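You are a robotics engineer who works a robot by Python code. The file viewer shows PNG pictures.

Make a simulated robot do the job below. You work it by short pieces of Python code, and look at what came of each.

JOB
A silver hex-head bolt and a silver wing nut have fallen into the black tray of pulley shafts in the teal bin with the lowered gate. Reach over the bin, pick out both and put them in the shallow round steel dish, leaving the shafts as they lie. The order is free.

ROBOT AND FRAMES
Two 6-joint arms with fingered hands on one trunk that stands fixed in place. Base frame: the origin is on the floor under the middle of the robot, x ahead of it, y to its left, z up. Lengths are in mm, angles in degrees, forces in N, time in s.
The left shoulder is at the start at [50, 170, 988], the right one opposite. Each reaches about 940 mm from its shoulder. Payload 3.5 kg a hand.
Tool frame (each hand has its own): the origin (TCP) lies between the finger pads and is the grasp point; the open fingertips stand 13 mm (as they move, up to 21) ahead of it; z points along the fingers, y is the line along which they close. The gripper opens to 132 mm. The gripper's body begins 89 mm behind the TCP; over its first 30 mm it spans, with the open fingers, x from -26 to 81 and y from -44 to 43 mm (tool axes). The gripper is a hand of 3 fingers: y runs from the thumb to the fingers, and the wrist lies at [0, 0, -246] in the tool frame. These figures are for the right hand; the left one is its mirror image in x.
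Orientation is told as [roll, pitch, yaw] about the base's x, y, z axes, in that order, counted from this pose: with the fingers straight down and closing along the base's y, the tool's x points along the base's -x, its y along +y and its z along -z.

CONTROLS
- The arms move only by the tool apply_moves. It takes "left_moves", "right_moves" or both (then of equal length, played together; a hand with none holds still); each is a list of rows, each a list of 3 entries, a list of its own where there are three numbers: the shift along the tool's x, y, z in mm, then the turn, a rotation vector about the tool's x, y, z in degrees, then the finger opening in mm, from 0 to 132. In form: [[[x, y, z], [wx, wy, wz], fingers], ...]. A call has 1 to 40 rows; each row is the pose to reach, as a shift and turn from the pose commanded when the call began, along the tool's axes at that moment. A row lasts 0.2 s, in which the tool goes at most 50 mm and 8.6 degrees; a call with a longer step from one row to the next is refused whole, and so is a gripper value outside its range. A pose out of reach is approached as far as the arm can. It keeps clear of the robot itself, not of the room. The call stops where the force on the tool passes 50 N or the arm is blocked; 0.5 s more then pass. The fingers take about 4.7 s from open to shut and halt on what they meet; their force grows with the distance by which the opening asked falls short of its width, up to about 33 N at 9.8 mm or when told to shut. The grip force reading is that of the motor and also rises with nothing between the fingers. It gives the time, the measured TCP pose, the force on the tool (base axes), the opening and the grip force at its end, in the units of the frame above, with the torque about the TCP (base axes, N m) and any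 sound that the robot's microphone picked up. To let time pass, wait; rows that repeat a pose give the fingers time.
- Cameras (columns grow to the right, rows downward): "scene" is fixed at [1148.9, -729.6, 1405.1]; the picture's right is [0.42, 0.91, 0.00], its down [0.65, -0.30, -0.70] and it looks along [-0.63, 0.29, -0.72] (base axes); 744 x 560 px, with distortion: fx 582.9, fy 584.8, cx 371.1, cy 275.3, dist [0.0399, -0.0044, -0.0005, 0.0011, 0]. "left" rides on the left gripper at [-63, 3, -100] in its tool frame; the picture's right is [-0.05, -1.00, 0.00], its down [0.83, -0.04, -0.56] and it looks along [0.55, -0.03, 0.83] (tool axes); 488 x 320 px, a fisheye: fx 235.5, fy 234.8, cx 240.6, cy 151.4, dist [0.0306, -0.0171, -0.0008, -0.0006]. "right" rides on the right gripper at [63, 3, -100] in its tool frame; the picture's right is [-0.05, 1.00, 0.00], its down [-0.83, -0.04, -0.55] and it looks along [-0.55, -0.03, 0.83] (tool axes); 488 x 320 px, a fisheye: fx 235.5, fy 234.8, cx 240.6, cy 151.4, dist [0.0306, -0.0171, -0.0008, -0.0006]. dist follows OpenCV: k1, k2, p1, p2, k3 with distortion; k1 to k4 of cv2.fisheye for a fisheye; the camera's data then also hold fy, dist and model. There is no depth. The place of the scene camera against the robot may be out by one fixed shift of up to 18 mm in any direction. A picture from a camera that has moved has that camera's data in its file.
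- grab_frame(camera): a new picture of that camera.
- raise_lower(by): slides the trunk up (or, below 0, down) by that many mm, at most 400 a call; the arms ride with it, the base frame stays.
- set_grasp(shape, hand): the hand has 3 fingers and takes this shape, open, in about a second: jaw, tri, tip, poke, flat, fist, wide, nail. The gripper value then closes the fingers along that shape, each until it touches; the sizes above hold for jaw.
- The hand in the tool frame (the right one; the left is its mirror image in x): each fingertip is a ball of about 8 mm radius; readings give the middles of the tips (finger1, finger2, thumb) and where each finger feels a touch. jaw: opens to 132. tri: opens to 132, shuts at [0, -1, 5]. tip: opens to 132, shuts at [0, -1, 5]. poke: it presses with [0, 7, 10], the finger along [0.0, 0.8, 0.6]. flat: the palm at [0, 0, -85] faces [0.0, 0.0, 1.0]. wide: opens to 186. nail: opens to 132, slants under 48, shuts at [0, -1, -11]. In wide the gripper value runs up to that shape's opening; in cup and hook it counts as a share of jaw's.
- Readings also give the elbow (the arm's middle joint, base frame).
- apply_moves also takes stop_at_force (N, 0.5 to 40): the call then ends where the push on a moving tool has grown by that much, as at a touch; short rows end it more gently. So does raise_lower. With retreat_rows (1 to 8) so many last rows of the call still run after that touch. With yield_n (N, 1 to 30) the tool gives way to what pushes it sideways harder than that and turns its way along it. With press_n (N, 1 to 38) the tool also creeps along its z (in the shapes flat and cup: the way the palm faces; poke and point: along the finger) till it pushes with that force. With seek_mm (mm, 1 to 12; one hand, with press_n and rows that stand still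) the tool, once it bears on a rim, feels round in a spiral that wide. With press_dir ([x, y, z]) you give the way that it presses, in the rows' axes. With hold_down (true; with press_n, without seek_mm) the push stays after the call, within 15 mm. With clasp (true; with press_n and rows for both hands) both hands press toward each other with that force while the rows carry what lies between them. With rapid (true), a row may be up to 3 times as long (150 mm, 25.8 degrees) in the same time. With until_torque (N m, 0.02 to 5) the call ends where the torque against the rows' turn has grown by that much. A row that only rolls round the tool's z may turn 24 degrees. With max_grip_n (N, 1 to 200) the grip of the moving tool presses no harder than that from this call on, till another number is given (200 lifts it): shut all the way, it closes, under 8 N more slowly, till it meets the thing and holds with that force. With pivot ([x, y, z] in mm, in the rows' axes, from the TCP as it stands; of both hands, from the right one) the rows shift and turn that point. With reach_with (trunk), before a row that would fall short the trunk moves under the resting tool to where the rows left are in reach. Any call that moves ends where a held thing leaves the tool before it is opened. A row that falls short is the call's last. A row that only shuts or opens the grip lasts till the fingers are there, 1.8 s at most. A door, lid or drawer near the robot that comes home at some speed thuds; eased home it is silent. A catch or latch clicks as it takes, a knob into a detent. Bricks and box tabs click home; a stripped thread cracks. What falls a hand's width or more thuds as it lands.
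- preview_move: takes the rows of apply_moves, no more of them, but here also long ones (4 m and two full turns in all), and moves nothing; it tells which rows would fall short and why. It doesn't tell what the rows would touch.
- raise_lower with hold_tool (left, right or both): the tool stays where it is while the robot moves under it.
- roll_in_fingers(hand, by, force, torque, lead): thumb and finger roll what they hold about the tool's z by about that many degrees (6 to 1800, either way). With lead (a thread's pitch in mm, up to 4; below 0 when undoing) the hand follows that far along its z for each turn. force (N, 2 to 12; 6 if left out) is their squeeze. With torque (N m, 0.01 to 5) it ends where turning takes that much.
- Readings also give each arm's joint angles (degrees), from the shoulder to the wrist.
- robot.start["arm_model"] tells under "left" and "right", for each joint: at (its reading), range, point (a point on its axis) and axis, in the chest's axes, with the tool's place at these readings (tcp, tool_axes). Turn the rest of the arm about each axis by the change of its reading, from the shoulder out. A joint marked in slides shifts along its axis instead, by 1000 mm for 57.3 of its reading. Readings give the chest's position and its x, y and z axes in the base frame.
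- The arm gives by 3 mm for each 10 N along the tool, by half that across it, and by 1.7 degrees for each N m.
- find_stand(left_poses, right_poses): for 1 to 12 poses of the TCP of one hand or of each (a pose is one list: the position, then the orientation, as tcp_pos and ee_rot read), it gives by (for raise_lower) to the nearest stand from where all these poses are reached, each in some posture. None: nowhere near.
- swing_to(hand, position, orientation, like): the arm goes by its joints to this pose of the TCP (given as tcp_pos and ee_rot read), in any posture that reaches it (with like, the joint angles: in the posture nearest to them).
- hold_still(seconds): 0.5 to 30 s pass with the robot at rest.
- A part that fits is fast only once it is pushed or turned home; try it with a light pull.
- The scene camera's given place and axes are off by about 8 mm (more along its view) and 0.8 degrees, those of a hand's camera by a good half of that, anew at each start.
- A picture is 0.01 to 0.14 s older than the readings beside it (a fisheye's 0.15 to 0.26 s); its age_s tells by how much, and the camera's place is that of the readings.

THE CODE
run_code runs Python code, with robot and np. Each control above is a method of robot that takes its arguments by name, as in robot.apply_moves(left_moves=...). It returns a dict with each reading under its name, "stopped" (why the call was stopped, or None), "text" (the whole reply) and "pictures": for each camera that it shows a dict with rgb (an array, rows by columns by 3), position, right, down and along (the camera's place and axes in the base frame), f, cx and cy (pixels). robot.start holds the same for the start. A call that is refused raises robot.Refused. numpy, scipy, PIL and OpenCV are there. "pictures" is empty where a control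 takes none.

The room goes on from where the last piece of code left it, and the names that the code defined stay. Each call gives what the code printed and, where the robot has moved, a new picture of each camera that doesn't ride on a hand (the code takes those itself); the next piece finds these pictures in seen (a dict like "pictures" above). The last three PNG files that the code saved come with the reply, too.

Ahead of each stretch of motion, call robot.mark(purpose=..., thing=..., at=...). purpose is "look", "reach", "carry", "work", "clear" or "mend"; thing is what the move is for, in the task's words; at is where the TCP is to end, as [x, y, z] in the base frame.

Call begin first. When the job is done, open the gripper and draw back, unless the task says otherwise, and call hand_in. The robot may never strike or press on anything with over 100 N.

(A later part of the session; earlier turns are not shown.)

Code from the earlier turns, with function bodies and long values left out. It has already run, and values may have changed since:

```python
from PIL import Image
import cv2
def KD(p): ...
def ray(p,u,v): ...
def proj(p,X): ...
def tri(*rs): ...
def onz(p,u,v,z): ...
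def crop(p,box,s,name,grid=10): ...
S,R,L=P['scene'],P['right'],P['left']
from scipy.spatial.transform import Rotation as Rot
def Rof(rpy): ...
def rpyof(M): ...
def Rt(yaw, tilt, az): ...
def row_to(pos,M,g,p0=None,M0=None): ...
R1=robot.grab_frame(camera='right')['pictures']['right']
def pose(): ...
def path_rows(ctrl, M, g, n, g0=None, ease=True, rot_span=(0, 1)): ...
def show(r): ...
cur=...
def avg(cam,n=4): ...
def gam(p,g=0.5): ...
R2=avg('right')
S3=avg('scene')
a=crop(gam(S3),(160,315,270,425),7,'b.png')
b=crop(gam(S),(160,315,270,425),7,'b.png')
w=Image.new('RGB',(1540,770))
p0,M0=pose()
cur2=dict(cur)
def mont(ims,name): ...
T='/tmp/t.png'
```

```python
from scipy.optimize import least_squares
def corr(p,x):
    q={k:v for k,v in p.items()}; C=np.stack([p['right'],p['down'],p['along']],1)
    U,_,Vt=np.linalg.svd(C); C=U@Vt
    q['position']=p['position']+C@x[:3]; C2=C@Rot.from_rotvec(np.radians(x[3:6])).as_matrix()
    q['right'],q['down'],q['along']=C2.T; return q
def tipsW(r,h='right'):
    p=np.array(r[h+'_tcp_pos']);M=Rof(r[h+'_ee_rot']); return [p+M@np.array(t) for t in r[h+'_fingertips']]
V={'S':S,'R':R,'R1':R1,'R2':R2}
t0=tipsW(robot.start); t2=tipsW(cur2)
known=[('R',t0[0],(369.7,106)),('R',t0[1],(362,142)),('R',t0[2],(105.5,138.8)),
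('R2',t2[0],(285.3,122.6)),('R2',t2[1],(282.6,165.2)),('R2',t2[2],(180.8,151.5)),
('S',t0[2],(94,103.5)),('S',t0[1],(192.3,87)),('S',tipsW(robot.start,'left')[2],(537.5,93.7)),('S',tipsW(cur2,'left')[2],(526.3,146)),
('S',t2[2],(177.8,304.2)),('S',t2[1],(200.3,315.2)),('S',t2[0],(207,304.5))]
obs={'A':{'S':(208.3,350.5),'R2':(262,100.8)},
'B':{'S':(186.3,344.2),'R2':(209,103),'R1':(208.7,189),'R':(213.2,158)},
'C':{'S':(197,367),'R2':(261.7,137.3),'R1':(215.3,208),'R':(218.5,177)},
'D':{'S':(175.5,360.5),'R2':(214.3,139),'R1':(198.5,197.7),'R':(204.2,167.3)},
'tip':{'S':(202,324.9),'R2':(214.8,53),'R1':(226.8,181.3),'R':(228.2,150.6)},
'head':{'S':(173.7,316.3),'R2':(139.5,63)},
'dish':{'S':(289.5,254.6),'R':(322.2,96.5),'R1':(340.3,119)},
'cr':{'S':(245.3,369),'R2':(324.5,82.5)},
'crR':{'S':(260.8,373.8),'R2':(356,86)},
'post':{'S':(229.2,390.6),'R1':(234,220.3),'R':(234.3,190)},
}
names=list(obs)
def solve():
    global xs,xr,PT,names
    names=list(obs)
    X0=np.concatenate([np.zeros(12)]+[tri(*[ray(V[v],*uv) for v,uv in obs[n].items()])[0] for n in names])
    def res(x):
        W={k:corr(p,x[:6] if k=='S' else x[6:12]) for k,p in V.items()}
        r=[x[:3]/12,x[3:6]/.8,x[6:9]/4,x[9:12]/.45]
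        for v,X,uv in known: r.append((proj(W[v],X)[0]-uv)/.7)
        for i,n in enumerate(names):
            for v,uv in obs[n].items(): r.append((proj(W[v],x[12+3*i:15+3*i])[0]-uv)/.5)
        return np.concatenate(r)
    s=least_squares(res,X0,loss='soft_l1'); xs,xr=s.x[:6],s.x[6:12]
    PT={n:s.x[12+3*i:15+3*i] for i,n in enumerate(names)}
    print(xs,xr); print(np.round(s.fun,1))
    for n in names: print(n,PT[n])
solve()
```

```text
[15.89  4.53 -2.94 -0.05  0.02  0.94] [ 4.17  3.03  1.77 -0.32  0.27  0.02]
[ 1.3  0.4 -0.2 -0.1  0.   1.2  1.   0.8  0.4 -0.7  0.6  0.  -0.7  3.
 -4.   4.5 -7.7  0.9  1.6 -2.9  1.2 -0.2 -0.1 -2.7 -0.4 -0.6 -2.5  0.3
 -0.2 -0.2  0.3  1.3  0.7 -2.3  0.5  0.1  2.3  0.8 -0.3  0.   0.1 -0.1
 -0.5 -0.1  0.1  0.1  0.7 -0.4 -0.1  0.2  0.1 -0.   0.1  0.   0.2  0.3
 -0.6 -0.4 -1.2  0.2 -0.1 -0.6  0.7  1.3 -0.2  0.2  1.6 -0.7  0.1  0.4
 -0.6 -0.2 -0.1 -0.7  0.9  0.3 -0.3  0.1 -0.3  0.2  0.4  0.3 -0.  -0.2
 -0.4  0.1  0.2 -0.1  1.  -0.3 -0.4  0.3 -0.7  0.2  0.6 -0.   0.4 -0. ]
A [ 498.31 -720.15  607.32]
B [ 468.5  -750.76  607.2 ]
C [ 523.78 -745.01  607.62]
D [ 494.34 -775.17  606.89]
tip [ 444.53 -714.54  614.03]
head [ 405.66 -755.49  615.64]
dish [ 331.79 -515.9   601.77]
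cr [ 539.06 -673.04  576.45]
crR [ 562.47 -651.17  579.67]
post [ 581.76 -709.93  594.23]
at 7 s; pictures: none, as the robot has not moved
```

```python
np.set_printoptions(precision=3,suppress=True)
for p,pos,rot in [(R,robot.start['right_tcp_pos'],robot.start['right_ee_rot']),(R1,[220.4,-683.3,837.9],[0,0,0]),(R2,cur2['right_tcp_pos'],cur2['right_ee_rot'])]:
    M=Rof(rot); print(M.T@(p['position']-np.array(pos)),M.T@p['right'],M.T@p['along'])
r=robot.grab_frame(camera='right'); print(r['text']); print(r['pictures']['right']['position'])
```

```text
[ 61.8     3.727 -99.307] [-0.052  0.999 -0.003] [-0.554 -0.026  0.832]
[  62.3    3.  -100. ] [-0.053  0.999 -0.002] [-0.554 -0.028  0.832]
[  62.069    1.424 -101.334] [-0.051  0.999  0.   ] [-0.555 -0.028  0.831]
taken
[ 423.1 -673.8  778.3]
at 7 s; pictures: none, as the robot has not moved
```

```python
np.set_printoptions(precision=1,suppress=True)
CT={k:v for k,v in R.items() if k!='rgb'}; CT['position']=np.array([62.6,3,-100.1]); CT['right']=np.array([-.052,.9986,-.002]); CT['along']=np.array([-.5543,-.0273,.8318]); CT['down']=np.cross(CT['along'],CT['right'])
V['T']=CT
f0=robot.start['right_fingertips']; f2=cur2['right_fingertips']
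known=[('T',f0[0],(369.7,106)),('T',f0[1],(362,142)),('T',f0[2],(105.5,138.8)),
('T',f2[0],(285.3,122.6)),('T',f2[1],(282.6,165.2)),('T',f2[2],(180.8,151.5))]+[k for k in known if k[0]=='S']
def solve(verbose=True):
    global xs,xr,PT,names,W
    names=list(obs); hv=[k for k in V if k[0]=='R']; o=12+6*len(hv)
    X0=np.concatenate([np.zeros(o)]+[tri(*[ray(V[v],*uv) for v,uv in obs[n].items()])[0] for n in names])
    def cams(x):
        W={k:corr(p,x[:6] if k=='S' else x[6:12]) for k,p in V.items()}
        for i,k in enumerate(hv): W[k]=corr(W[k],x[12+6*i:18+6*i])
        return W
    def res(x):
        W=cams(x)
        r=[x[:3]/12,x[3:6]/.8,x[6:9]/4,x[9:12]/.45,x[12:o]/np.tile([.6]*3+[.07]*3,len(hv))]
        for v,X,uv in known: r.append((proj(W[v],X)[0]-uv)/.8)
        for i,n in enumerate(names):
            for v,uv in obs[n].items(): r.append((proj(W[v],x[o+3*i:o+3+3*i])[0]-uv)/.5)
        return np.concatenate(r)
    s=least_squares(res,X0,loss='soft_l1'); xs,xr=s.x[:6],s.x[6:12]; W=cams(s.x)
    PT={n:s.x[o+3*i:o+3+3*i] for i,n in enumerate(names)}
    print(xs,xr); print(np.round(s.fun[12:],1))
    for n in names: print(n,PT[n])
solve()
eu=(PT['A']-PT['B'])+(PT['C']-PT['D']); eu[2]=0; eu/=np.linalg.norm(eu); ev=np.array([eu[1],-eu[0],0]); O=PT['A']*[1,1,0]
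print('ang',np.degrees(np.arctan2(eu[1],eu[0])))
def uvz(X): X=np.array(X)-O; return np.array([X@eu,X@ev,X[2]])
def xyz(u,v,z): return O+u*eu+v*ev+np.array([0,0,z])
for n in names: print(n,uvz(PT[n]))
print('floor',tri(ray(W['S'],218.3,376),(PT['A'],np.array([0,0,1.]))))
for z in [545,550,555,560]: print(z,uvz(onz(W['S'],203.7,383.3,z)),uvz(onz(W['R2'],231,105,z)),uvz(onz(W['S'],206,390,z)),uvz(onz(W['S'],206.5,394,z)))
print('nut was',uvz(tri(ray(W['S'],204.1,340.4),ray(W['R'],226.4,165.2))[0]))
print('tcp',uvz(cur['right_tcp_pos']),'cam',uvz(W['R2']['position']))
```

```text
[10.4  7.  -2.6  0.1  0.3  1. ] [ 2.4  4.1  0.6 -0.3  0.5  0.4]
[-0.1 -0.  -0.   0.  -0.2  0.1  0.4 -0.   0.1 -0.   0.5 -0.3  0.4 -0.2
  0.4  0.1  0.1  0.   0.7  1.1 -1.8  1.6 -0.3  0.3  0.2 -1.9  0.3  0.1
 -0.5 -0.8 -0.3 -0.3 -2.   0.4 -0.2 -0.2  0.2  1.1  1.1 -1.6  1.1  0.5
  2.6  1.1 -0.5  0.   0.2 -0.1 -0.8 -0.1  0.2  0.   0.6 -0.4 -0.1  0.2
 -0.1 -0.   0.2 -0.1  0.1  0.3 -0.6 -0.3 -1.5  0.2 -0.  -0.8  0.6  1.3
 -0.2  0.3  1.3 -0.9  0.2  0.4 -0.7 -0.4 -0.1 -0.7  0.6  0.2 -0.2  0.1
  0.  -0.1  0.2  0.3 -0.2 -0.3 -0.3  0.1  0.1 -0.1  1.3 -0.4 -0.5  0.3
 -0.6  0.1  0.5 -0.   0.5  0. ]
A [ 498.  -720.7  608.5]
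B [ 468.  -751.1  608.3]
C [ 523.3 -745.6  608.8]
D [ 493.7 -775.6  607.9]
tip [ 444.1 -714.9  615.3]
head [ 405.1 -755.6  616.6]
dish [ 332.6 -515.6  603.7]
cr [ 539.  -673.5  578. ]
crR [ 562.6 -651.7  581.4]
post [ 581.4 -710.6  595.5]
ang 45.39500342713454
A [  0.    0.  608.5]
B [-42.7   0.  608.3]
C [  0.1  35.6 608.8]
D [-42.1  35.5 607.9]
tip [-33.7 -42.4 615.3]
head [-90.  -41.6 616.6]
dish [  29.8 -261.7  603.7]
cr [ 62.4  -3.9 578. ]
crR [ 94.5  -2.4 581.4]
post [ 65.7  52.3 595.5]
floor (array([ 498. , -719.4,  532.3]), [1.2, 1.2])
545 [ -8.   26.7 545. ] [-28.3  34.3 545. ] [  2.8  37.4 545. ] [  7.8  44.1 545. ]
550 [ -5.2  29.3 550. ] [-28.   31.8 550. ] [  5.5  39.9 550. ] [ 10.4  46.6 550. ]
555 [ -2.5  31.9 555. ] [-27.8  29.3 555. ] [  8.2  42.4 555. ] [ 13.1  49.1 555. ]
560 [  0.3  34.5 560. ] [-27.5  26.9 560. ] [ 10.9  45.  560. ] [ 15.7  51.6 560. ]
nut was [-11.7 -10.5 618.3]
tcp [-19.6 -17.6 681.3] cam [-16.7 -82.5 780.1]
at 7 s; pictures: none, as the robot has not moved
```

```python
from PIL import ImageDraw
def topview(p,z,ur,vr,s,name,g=.7,step=10):
    us=np.arange(ur[0],ur[1],1/s); vs=np.arange(vr[0],vr[1],1/s); U,Vv=np.meshgrid(us,vs)
    X=O+U.reshape(-1,1)*eu+Vv.reshape(-1,1)*ev+[0,0,z]
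    m=proj(p,X).reshape(U.shape+(2,)).astype(np.float32)
    im=Image.fromarray(cv2.remap(gam(p,g)['rgb'],m[...,0],m[...,1],cv2.INTER_CUBIC)); d=ImageDraw.Draw(im)
    for u in range(ur[0],ur[1]):
        if u%step==0:
            d.text(((u-ur[0])*s+1,2),str(u),fill='yellow')
            for v in range(vr[0],vr[1]):
                if v%step==0: d.ellipse([(u-ur[0])*s-1,(v-vr[0])*s-1,(u-ur[0])*s+1,(v-vr[0])*s+1],fill='red')
    for v in range(vr[0],vr[1]):
        if v%step==0: d.text((2,(v-vr[0])*s+1),str(v),fill='yellow')
    if name: im.save(name)
    return im
topview(W['R2'],608.3,(-120,20),(-100,50),7,'a.png')
topview(W['S'],608.3,(-140,240),(-120,200),3,'b.png',step=20)
print(uvz(onz(W['R2'],214.8,53,612.5)),uvz(onz(W['R2'],143.5,62.8,614.8)),uvz(onz(W['S'],202,324.9,612.5)),uvz(onz(W['S'],173.7,316.3,615)))
```

```text
[-34.  -41.9 612.5] [-87.5 -40.9 614.8] [-36.  -43.  612.5] [-91.8 -42.7 615. ]
at 7 s; pictures: a.png, b.png
```

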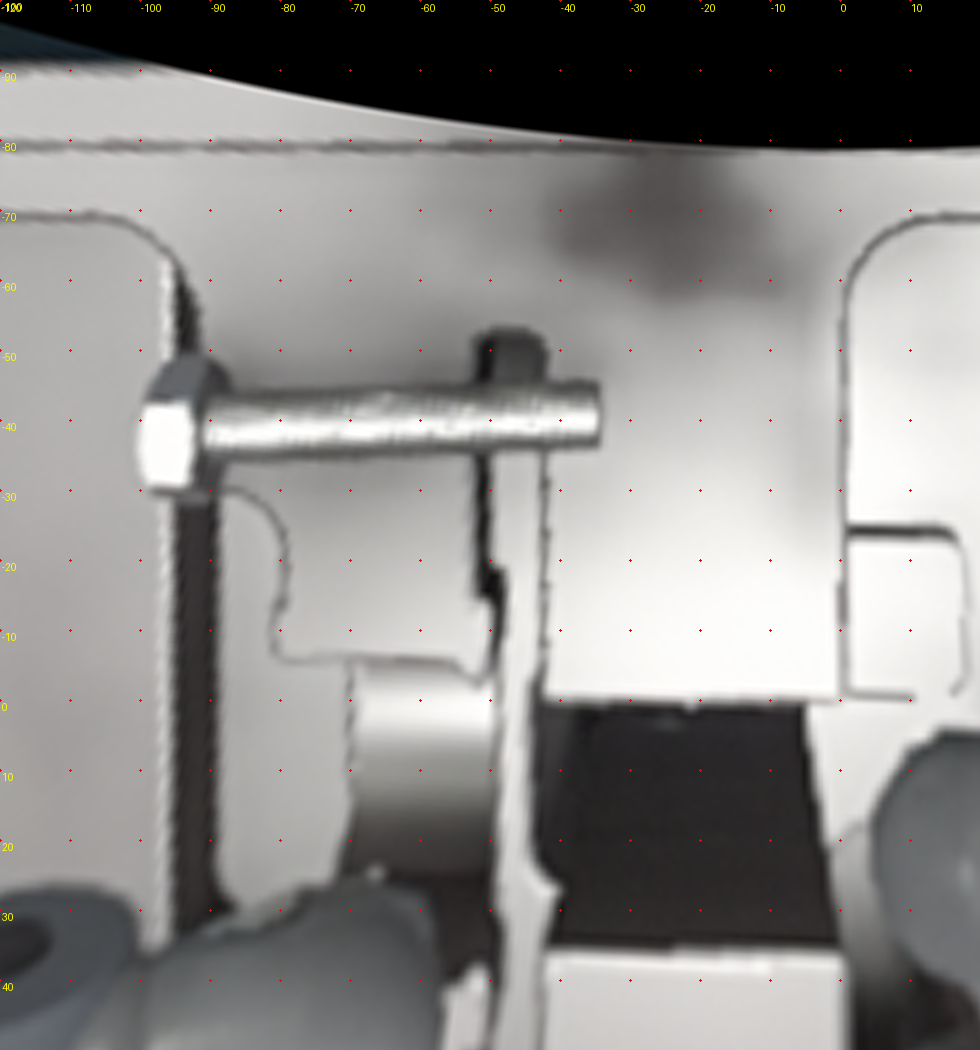

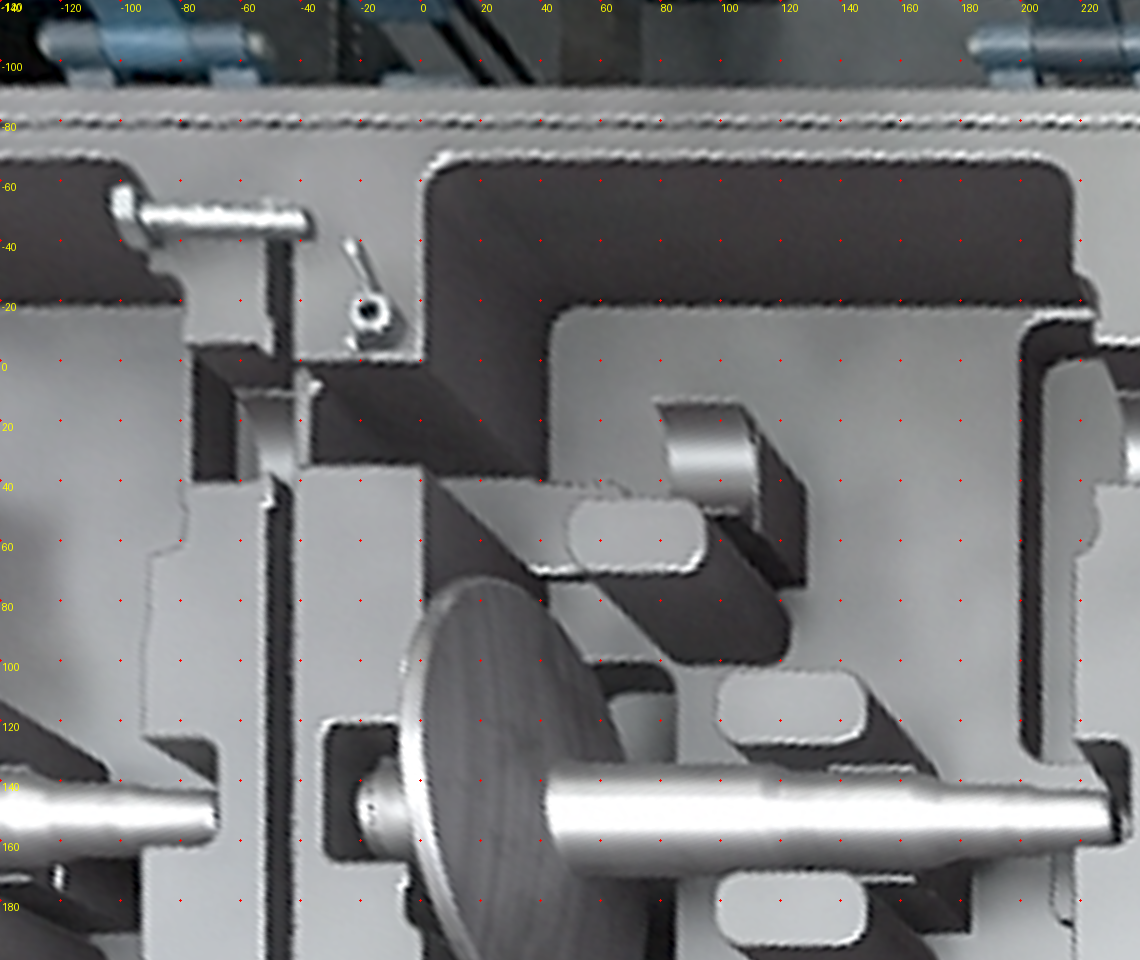

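```python
def go(rows,**kw):
    global cur
    pv=robot.preview_move(right_moves=rows)['text']
    if 'every row is in reach' not in pv:
        print(pv); return False
    cur=robot.apply_moves(right_moves=rows,**kw); show(cur); print('uvz',uvz(cur['right_tcp_pos'])); return True
def hand(n=3): return corr(avg('right',n),xr)
def scene(n=3): return corr(avg('scene',n),xs)
B=xyz(-65,-41.5,608.3)
robot.mark(purpose='reach',thing='silver hex-head bolt',at=[float(x) for x in B-[0,0,3]])
go(path_rows([B+[0,0,65],B+[0,0,22]],Rof([0,0,-133.6]),21,17))
R3raw=avg('right'); R3=corr(R3raw,xr); cur3=dict(cur)
Image.fromarray(gam(R3,.8)['rgb']).resize((1464,960),Image.BICUBIC).save('a.png')
topview(R3,608.3,(-120,20),(-100,50),7,'b.png')
print([uvz(t) for t in tipsW(cur)])
```

```text
stopped: None
time: 11.1
right_tcp_pos: [421.2, -740.5, 629.5]
right_ee_rot: [0.2, -0.2, -133.7]
right_contact_force: [-0.9, 0.0, 0.1]
right_ft_torque: [0.02, -0.01, -0.03]
right_opening: 20.5
right_grasp_force: 0.0
right_shape: nail
right_fingertips: [[12.5, 17.6, -11.0], [-12.7, 18.5, -10.9], [0.7, -19.5, -12.4]]
right_joint angles: [56.8, 89.0, 0.0, 14.8, -0.2, -88.8, -13.3]
right_elbow: [367.8, -653.6, 879.4]
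right joints allow a turn about the tool's z of: [180.0, -160.0]
trunk travel left (down, up): [-373.0, 337.0]
chest position: [0.6, -0.4, 889.7]
uvz [-68.  -40.7 629.5]
[array([-55.2, -23.4, 640.5]), array([-80.4, -22.1, 640.5]), array([-67.6, -60.3, 641.8])]
at 11 s; pictures: scene, a.png, b.png
```

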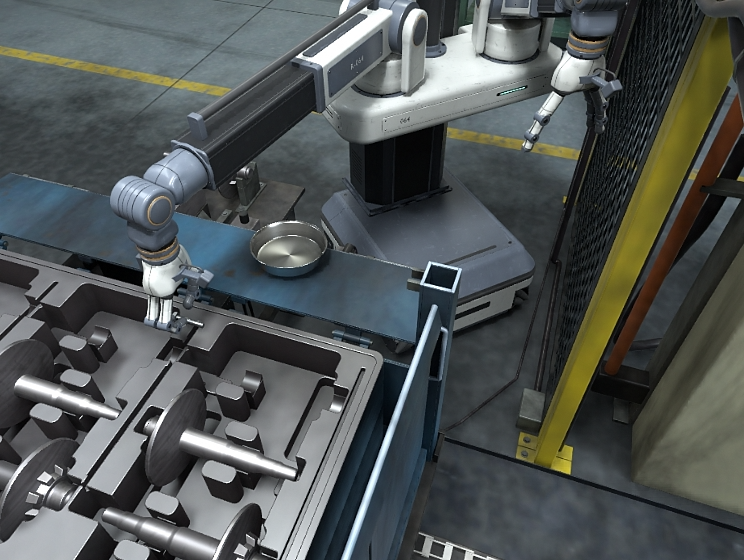

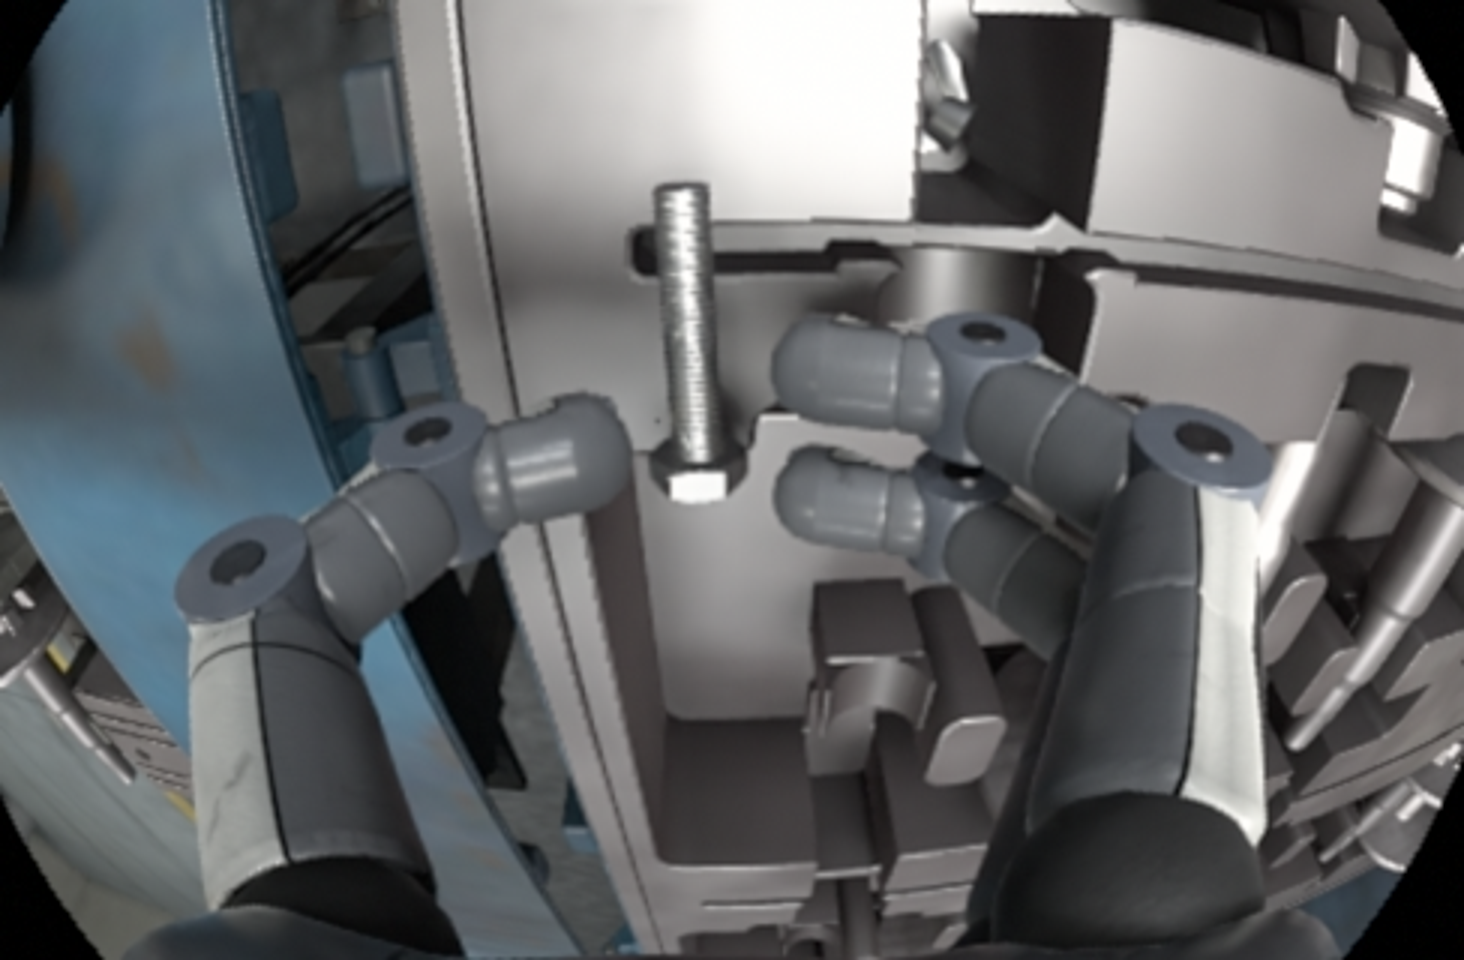

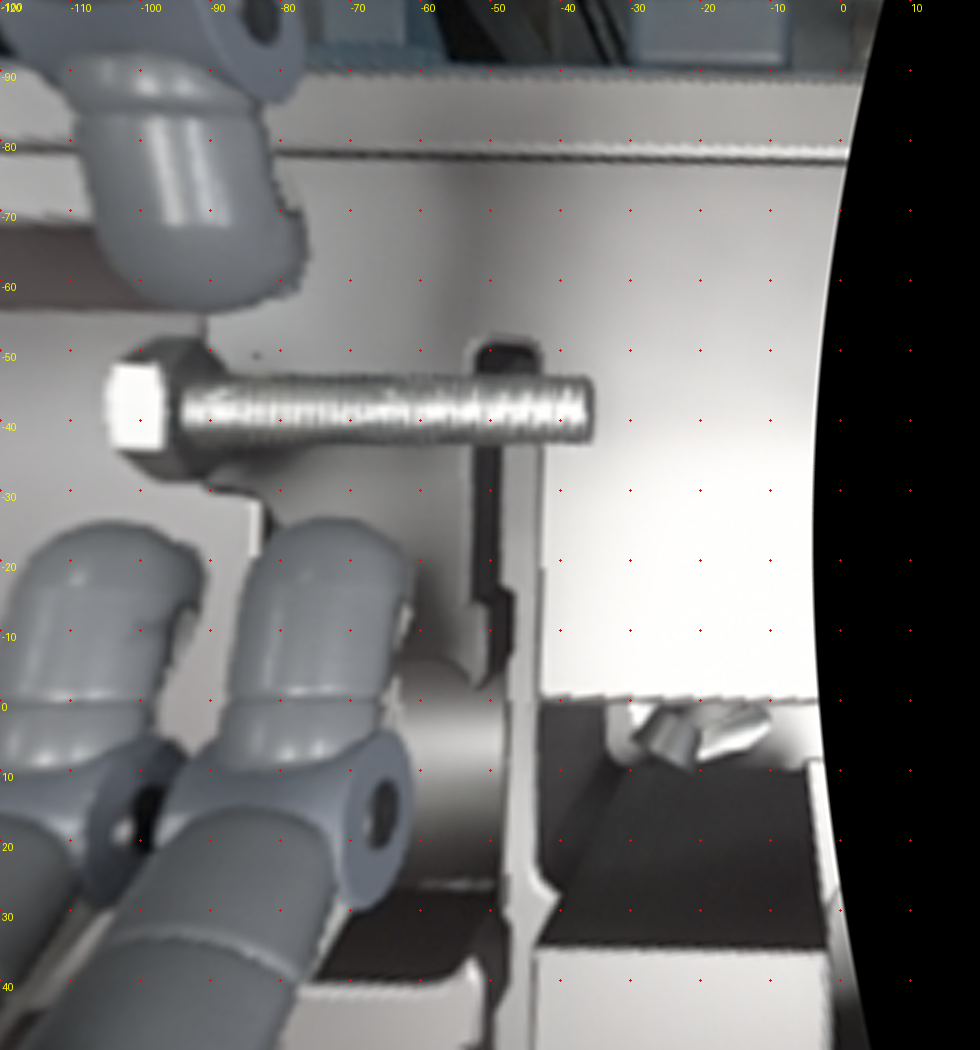

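```python
go([[[1.5,0.1,5],[0,0,0],21],[[2.5,0.2,12],[0,0,0],21],[[2.5,0.2,17],[0,0,0],21],[[2.5,0.2,20],[0,0,0],21]],stop_at_force=4)
go([[[0,0,0],[0,0,0],21]]*3,press_n=3)
print([uvz(t) for t in tipsW(cur)])
Image.fromarray(gam(hand(),.8)['rgb']).resize((1464,960),Image.BICUBIC).save('a.png')
```

```text
stopped: None
time: 12.3
right_tcp_pos: [424.3, -739.0, 610.7]
right_ee_rot: [0.2, -0.2, -133.6]
right_contact_force: [0.1, 0.5, 0.1]
right_ft_torque: [0.0, 0.06, -0.03]
right_opening: 20.5
right_grasp_force: 0.1
right_shape: nail
right_fingertips: [[12.5, 17.6, -11.0], [-12.7, 18.5, -10.9], [0.7, -19.5, -12.4]]
right_joint angles: [56.6, 87.4, 0.0, 14.9, -0.2, -87.1, -13.1]
right_elbow: [368.4, -654.0, 861.5]
right joints allow a turn about the tool's z of: [180.0, -160.0]
trunk travel left (down, up): [-373.0, 337.0]
chest position: [0.6, -0.4, 889.7]
uvz [-64.8 -39.6 610.7]
stopped: None
time: 13.3
right_tcp_pos: [423.9, -738.4, 607.7]
right_ee_rot: [0.3, -0.3, -133.6]
right_contact_force: [-0.5, -0.8, 2.4]
right_mean force: [-0.16, -0.23, 0.14]
right_ft_torque: [0.0, 0.0, -0.01]
right_opening: 20.5
right_grasp_force: 0.1
right_shape: nail
right_fingertips: [[12.5, 17.6, -11.0], [-12.7, 18.5, -10.9], [0.7, -19.5, -12.4]]
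right_touch: [[13.1, 15.6, -3.2], [-10.3, 17.1, -3.0], [0.5, -20.1, -2.5]]
right_joint angles: [56.6, 87.1, 0.0, 14.9, -0.2, -86.9, -13.1]
right_elbow: [368.6, -656.0, 861.2]
right joints allow a turn about the tool's z of: [180.0, -160.0]
trunk travel left (down, up): [-373.0, 337.0]
chest position: [0.6, -0.3, 889.7]
uvz [-64.6 -40.3 607.7]
[array([-51.8, -23. , 618.7]), array([-77. , -21.6, 618.8]), array([-64.2, -59.9, 620. ])]
at 13 s; pictures: scene, a.png
```

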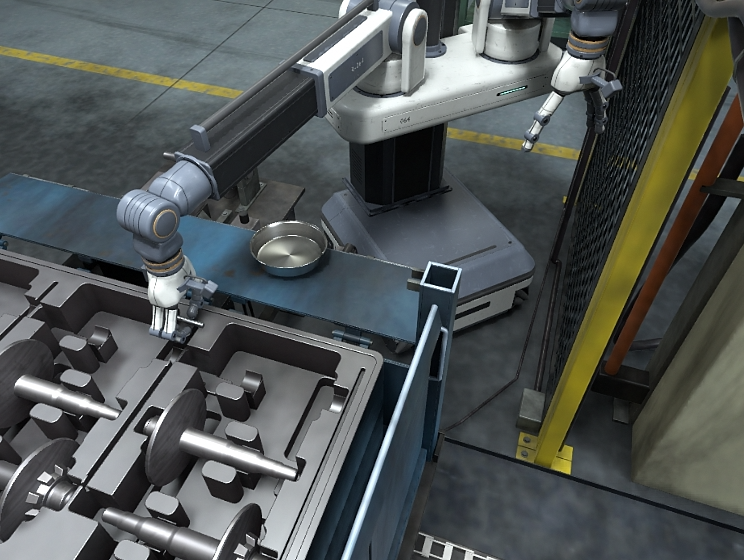

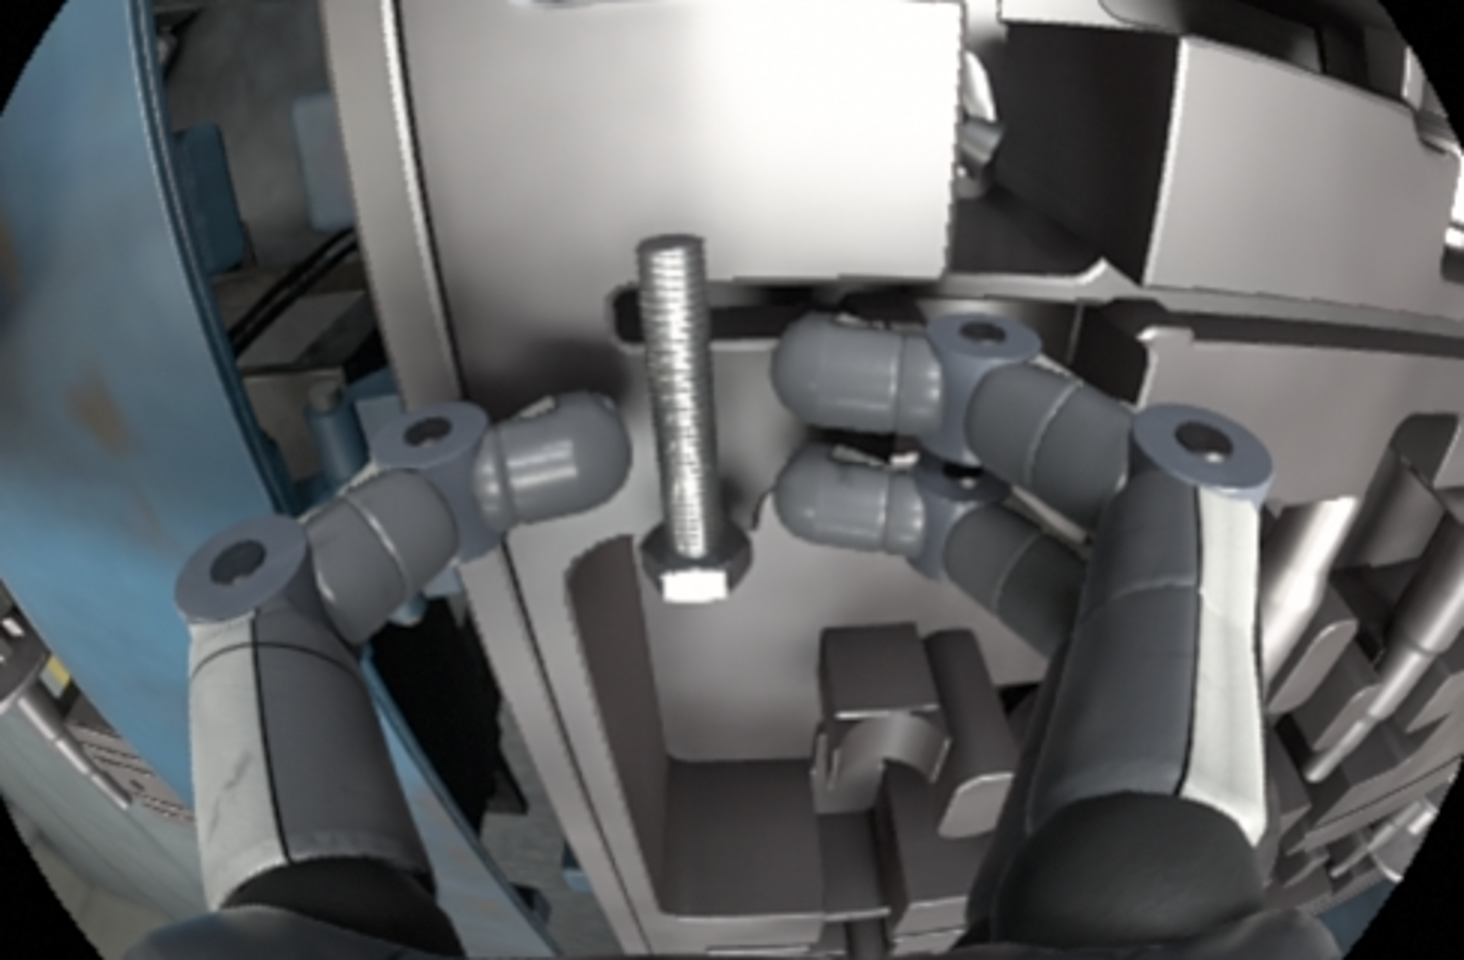

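```python
go([[[0,-1.5,0],[0,0,0],0]]*2+[[[0,-1.5,0],[0,0,0],0]]*4,press_n=3,max_grip_n=6)
Image.fromarray(gam(hand(),.8)['rgb']).resize((1464,960),Image.BICUBIC).save('a.png')
```

```text
stopped: None
time: 14.8
right_tcp_pos: [422.6, -737.8, 607.4]
right_ee_rot: [0.3, -0.3, -133.6]
right_contact_force: [0.8, 1.4, 1.7]
right_mean force: [0.24, -0.12, 2.31]
right_ft_torque: [-0.02, -0.02, 0.01]
right_opening: 7.7
right_grasp_force: 5.9
right_shape: nail
right_fingertips: [[12.0, 9.7, -12.0], [-11.9, 9.9, -12.1], [0.5, -13.4, -13.4]]
right_touch: [[11.4, 5.0, -9.5], [-11.4, 6.1, -9.3], [0.3, -7.4, -11.7]]
right_joint angles: [56.7, 87.0, 0.0, 14.8, -0.2, -86.7, -13.2]
right_elbow: [366.3, -652.0, 861.4]
right joints allow a turn about the tool's z of: [180.0, -160.0]
trunk travel left (down, up): [-373.0, 337.0]
chest position: [0.6, -0.2, 889.7]
uvz [-65.1 -41.6 607.4]
at 15 s; pictures: scene, a.png
```

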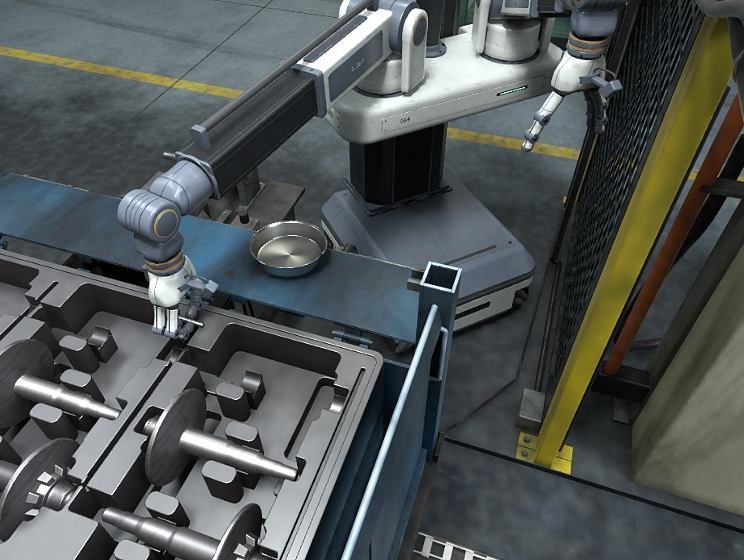

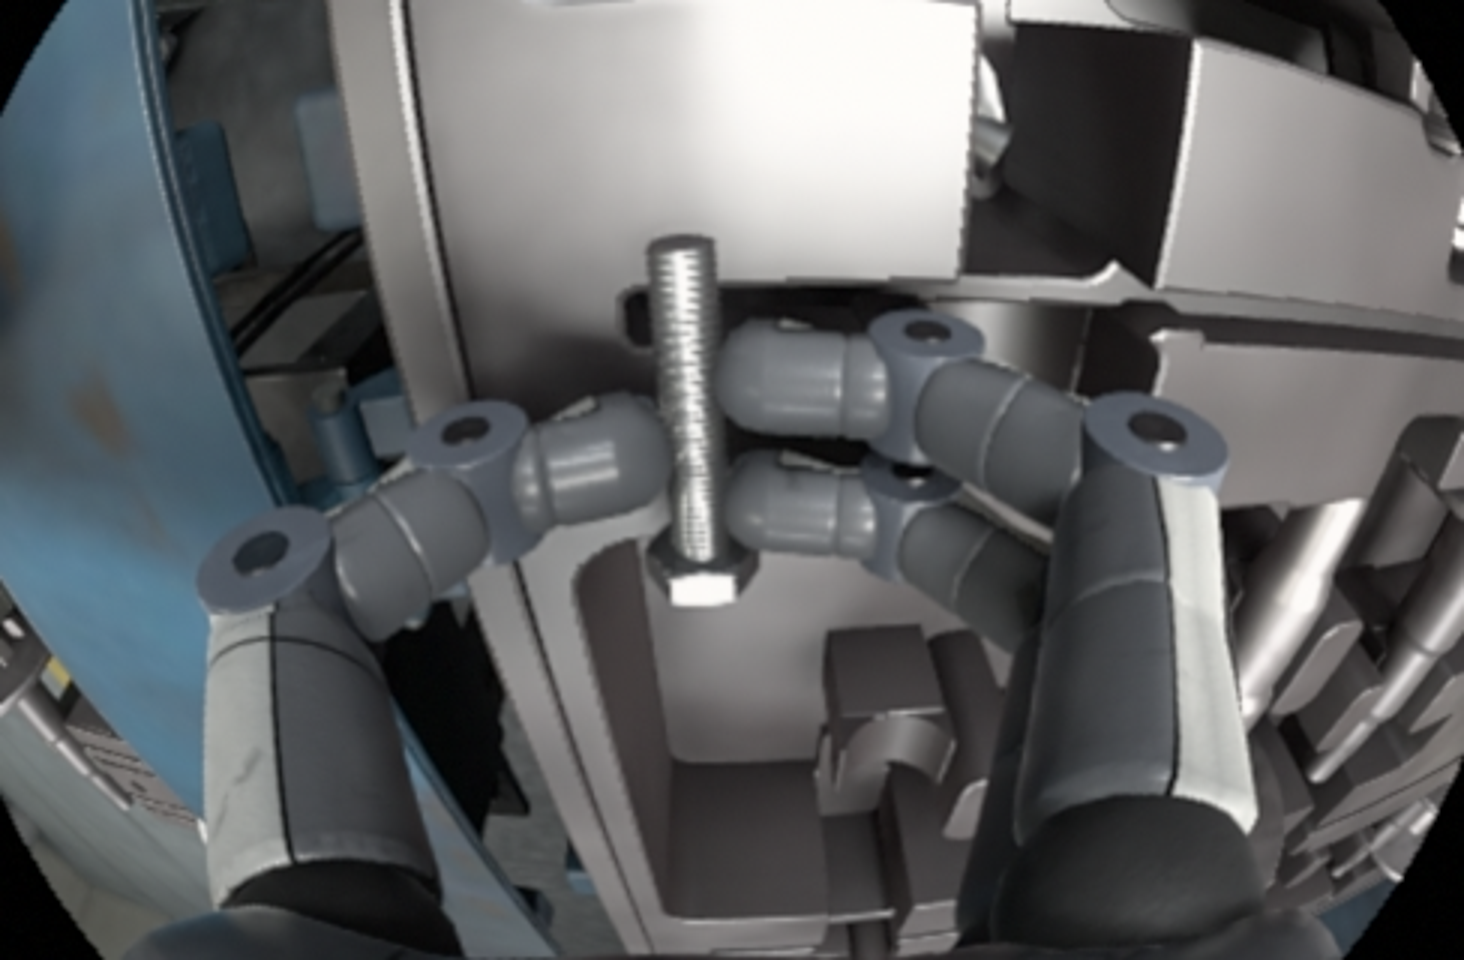

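```python
D=PT['dish'].copy()
rimpx=[(250.3,244),(327,243),(291,220.3),(287,267.3),(261,262),(315,226),(270,224)]
def rr(x): return [np.linalg.norm(onz(W['S'],*p,x[0])[:2]-D[:2])-x[1] for p in rimpx]
s=least_squares(rr,[630,70]); print('rim z,r',s.x,s.fun)
print('floor r',[np.linalg.norm(onz(W['R'],*p,D[2])[:2]-D[:2]) for p in [(349.5,92),(318,125),(324,66)]])
def onx(px,x):
    o,d=ray(W['T'],(px[0]+.5)/3-.5,(px[1]+.5)/3-.5); return o+d*(x-o[0])/d[0]
print('nail8 f1',onx((927,332),21),onx((1157,430),21.5),'th',onx((466,430),10.5),onx((260,552),11))
print('nail20 f1',onx((983,333),21),onx((1203,440),21.5),'th',onx((427,432),10.5),onx((238,563),11))
print('open f1',onx((1166,332),21),onx((1227,447),21.5),'th',onx((268,440),10.5),onx((236,565),11))
robot.mark(purpose='carry',thing='silver hex-head bolt',at=[float(x) for x in D])
go([[[0,0,-z],[0,0,0],0] for z in (5,13,21,29)])
Image.fromarray(gam(hand(),.8)['rgb']).resize((1464,960),Image.BICUBIC).save('a.png')
```

```text
rim z,r [634.7  70.3] [ 2.1  6.1 -2.9 -3.4 -1.3 -0.2 -0.4]
floor r [np.float64(61.103033394704845), np.float64(65.58052541419022), np.float64(64.43931081309198)]
nail8 f1 [ 21.   30.9 -19.4] [ 21.5  50.2 -46. ] th [ 10.5 -32.5 -20.5] [ 11.  -52.9 -46.8]
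nail20 f1 [ 21.   38.5 -20.1] [ 21.5  55.1 -48.3] th [ 10.5 -38.7 -20.4] [ 11.  -55.3 -48.9]
open f1 [ 21.   67.9 -19.9] [ 21.5  57.5 -49.9] th [ 10.5 -68.3 -19.3] [ 11.  -55.4 -49.2]
stopped: None
time: 16.3
right_tcp_pos: [422.5, -737.0, 635.3]
right_ee_rot: [0.3, -0.3, -133.6]
right_contact_force: [-0.3, 0.0, -1.3]
right_ft_torque: [0.01, 0.0, 0.0]
right_opening: 7.4
right_grasp_force: 6.5
right_shape: nail
right_fingertips: [[13.2, 10.5, -10.7], [-11.7, 9.1, -11.1], [0.5, -13.4, -13.4]]
right_touch: [[11.8, 3.4, -11.3], [-12.6, 4.0, -10.9], [-0.4, -5.8, -11.9]]
right_joint angles: [56.7, 89.4, 0.0, 14.7, -0.2, -89.2, -13.2]
right_elbow: [367.1, -652.0, 886.2]
right joints allow a turn about the tool's z of: [180.0, -160.0]
trunk travel left (down, up): [-373.0, 337.0]
chest position: [0.6, -0.4, 889.7]
uvz [-64.6 -42.3 635.3]
at 16 s; pictures: scene, a.png
```

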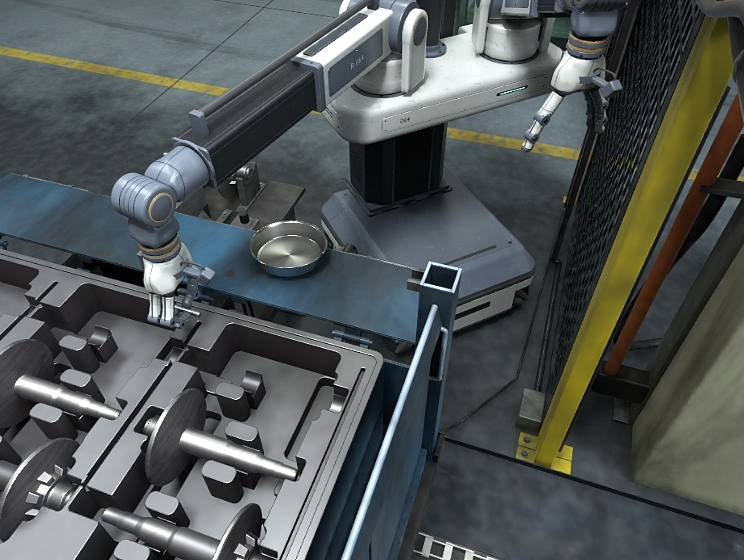

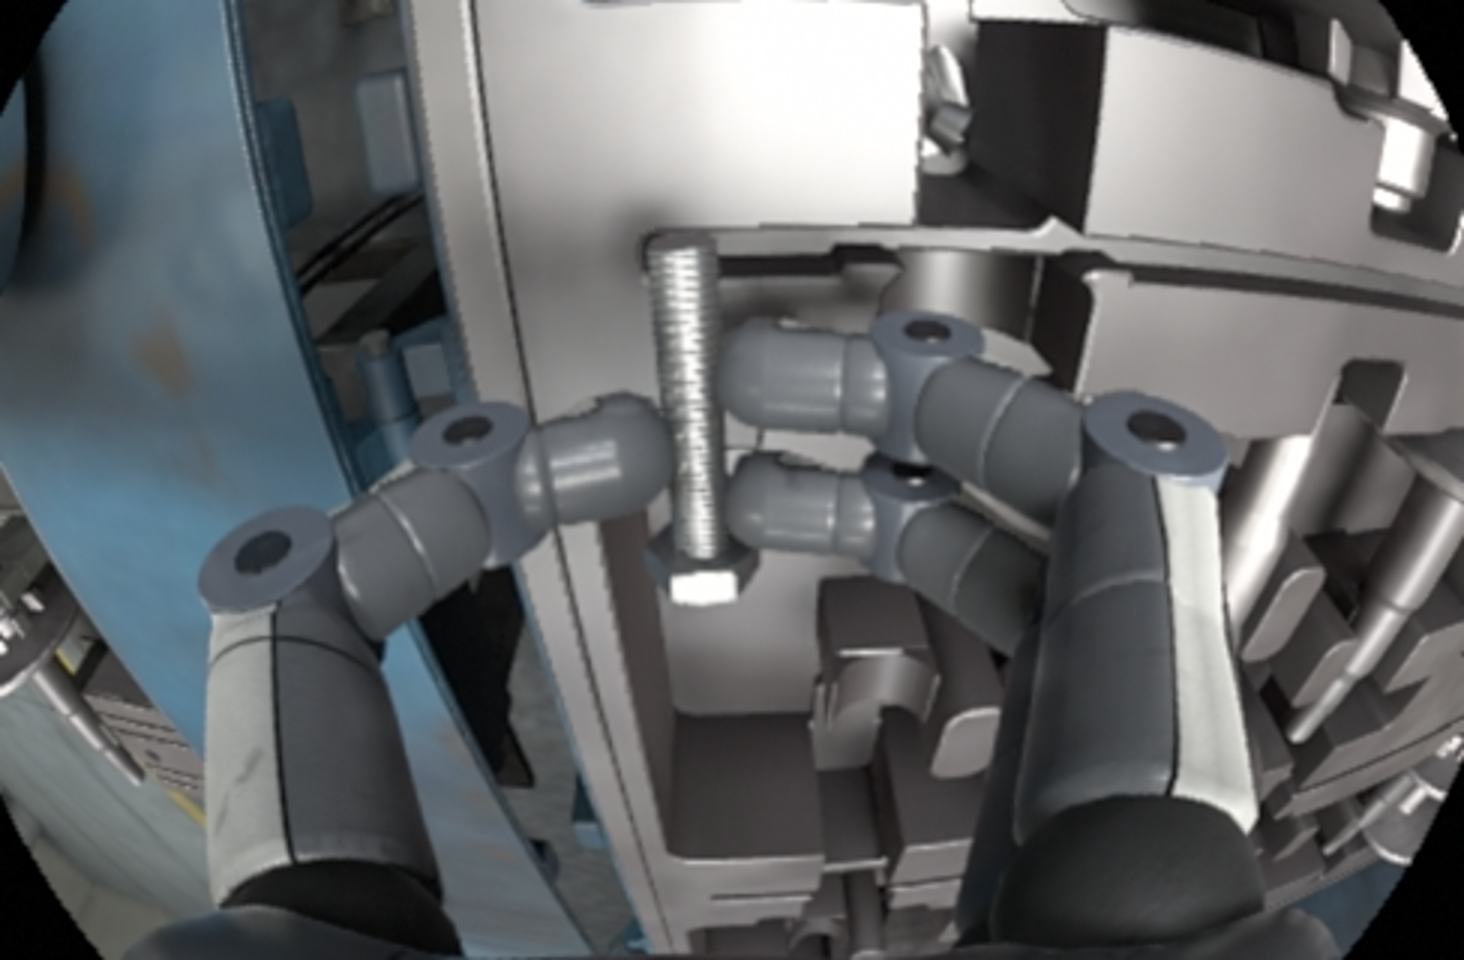

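```python
p0,M0=pose()
Dh=np.array([D[0],D[1],645])-2*ev
go(path_rows([p0+[0,0,55],Dh+[0,0,55],Dh],Rof([0,0,-133.6]),0,14))
R4raw=avg('right'); R4=corr(R4raw,xr); cur4=dict(cur)
Image.fromarray(gam(R4,.9)['rgb']).resize((1464,960),Image.BICUBIC).save('a.png')
topview(R4,635,(-60,120),(-350,-170),5,'b.png',g=1)
print(proj(R4,D)*3)
```

```text
stopped: None
time: 19.4
right_tcp_pos: [331.2, -513.5, 645.6]
right_ee_rot: [0.0, 0.2, -133.5]
right_contact_force: [-0.9, 0.3, 0.1]
right_ft_torque: [0.01, 0.0, 0.01]
right_opening: 7.4
right_grasp_force: 6.1
right_shape: nail
right_fingertips: [[13.2, 10.5, -10.7], [-11.7, 9.1, -11.1], [0.5, -13.4, -13.4]]
right_touch: [[11.9, 4.2, -11.2], [-12.2, 3.7, -11.0], [0.1, -5.8, -11.7]]
right_joint angles: [50.9, 90.5, 0.0, 1.4, 0.2, -90.4, -7.3]
right_elbow: [267.4, -438.3, 890.3]
right joints allow a turn about the tool's z of: [180.0, -160.0]
trunk travel left (down, up): [-373.0, 337.0]
chest position: [0.5, -0.1, 889.7]
uvz [  30.4 -264.2  645.6]
[[712.6 309.8]]
at 19 s; pictures: scene, a.png, b.png
```

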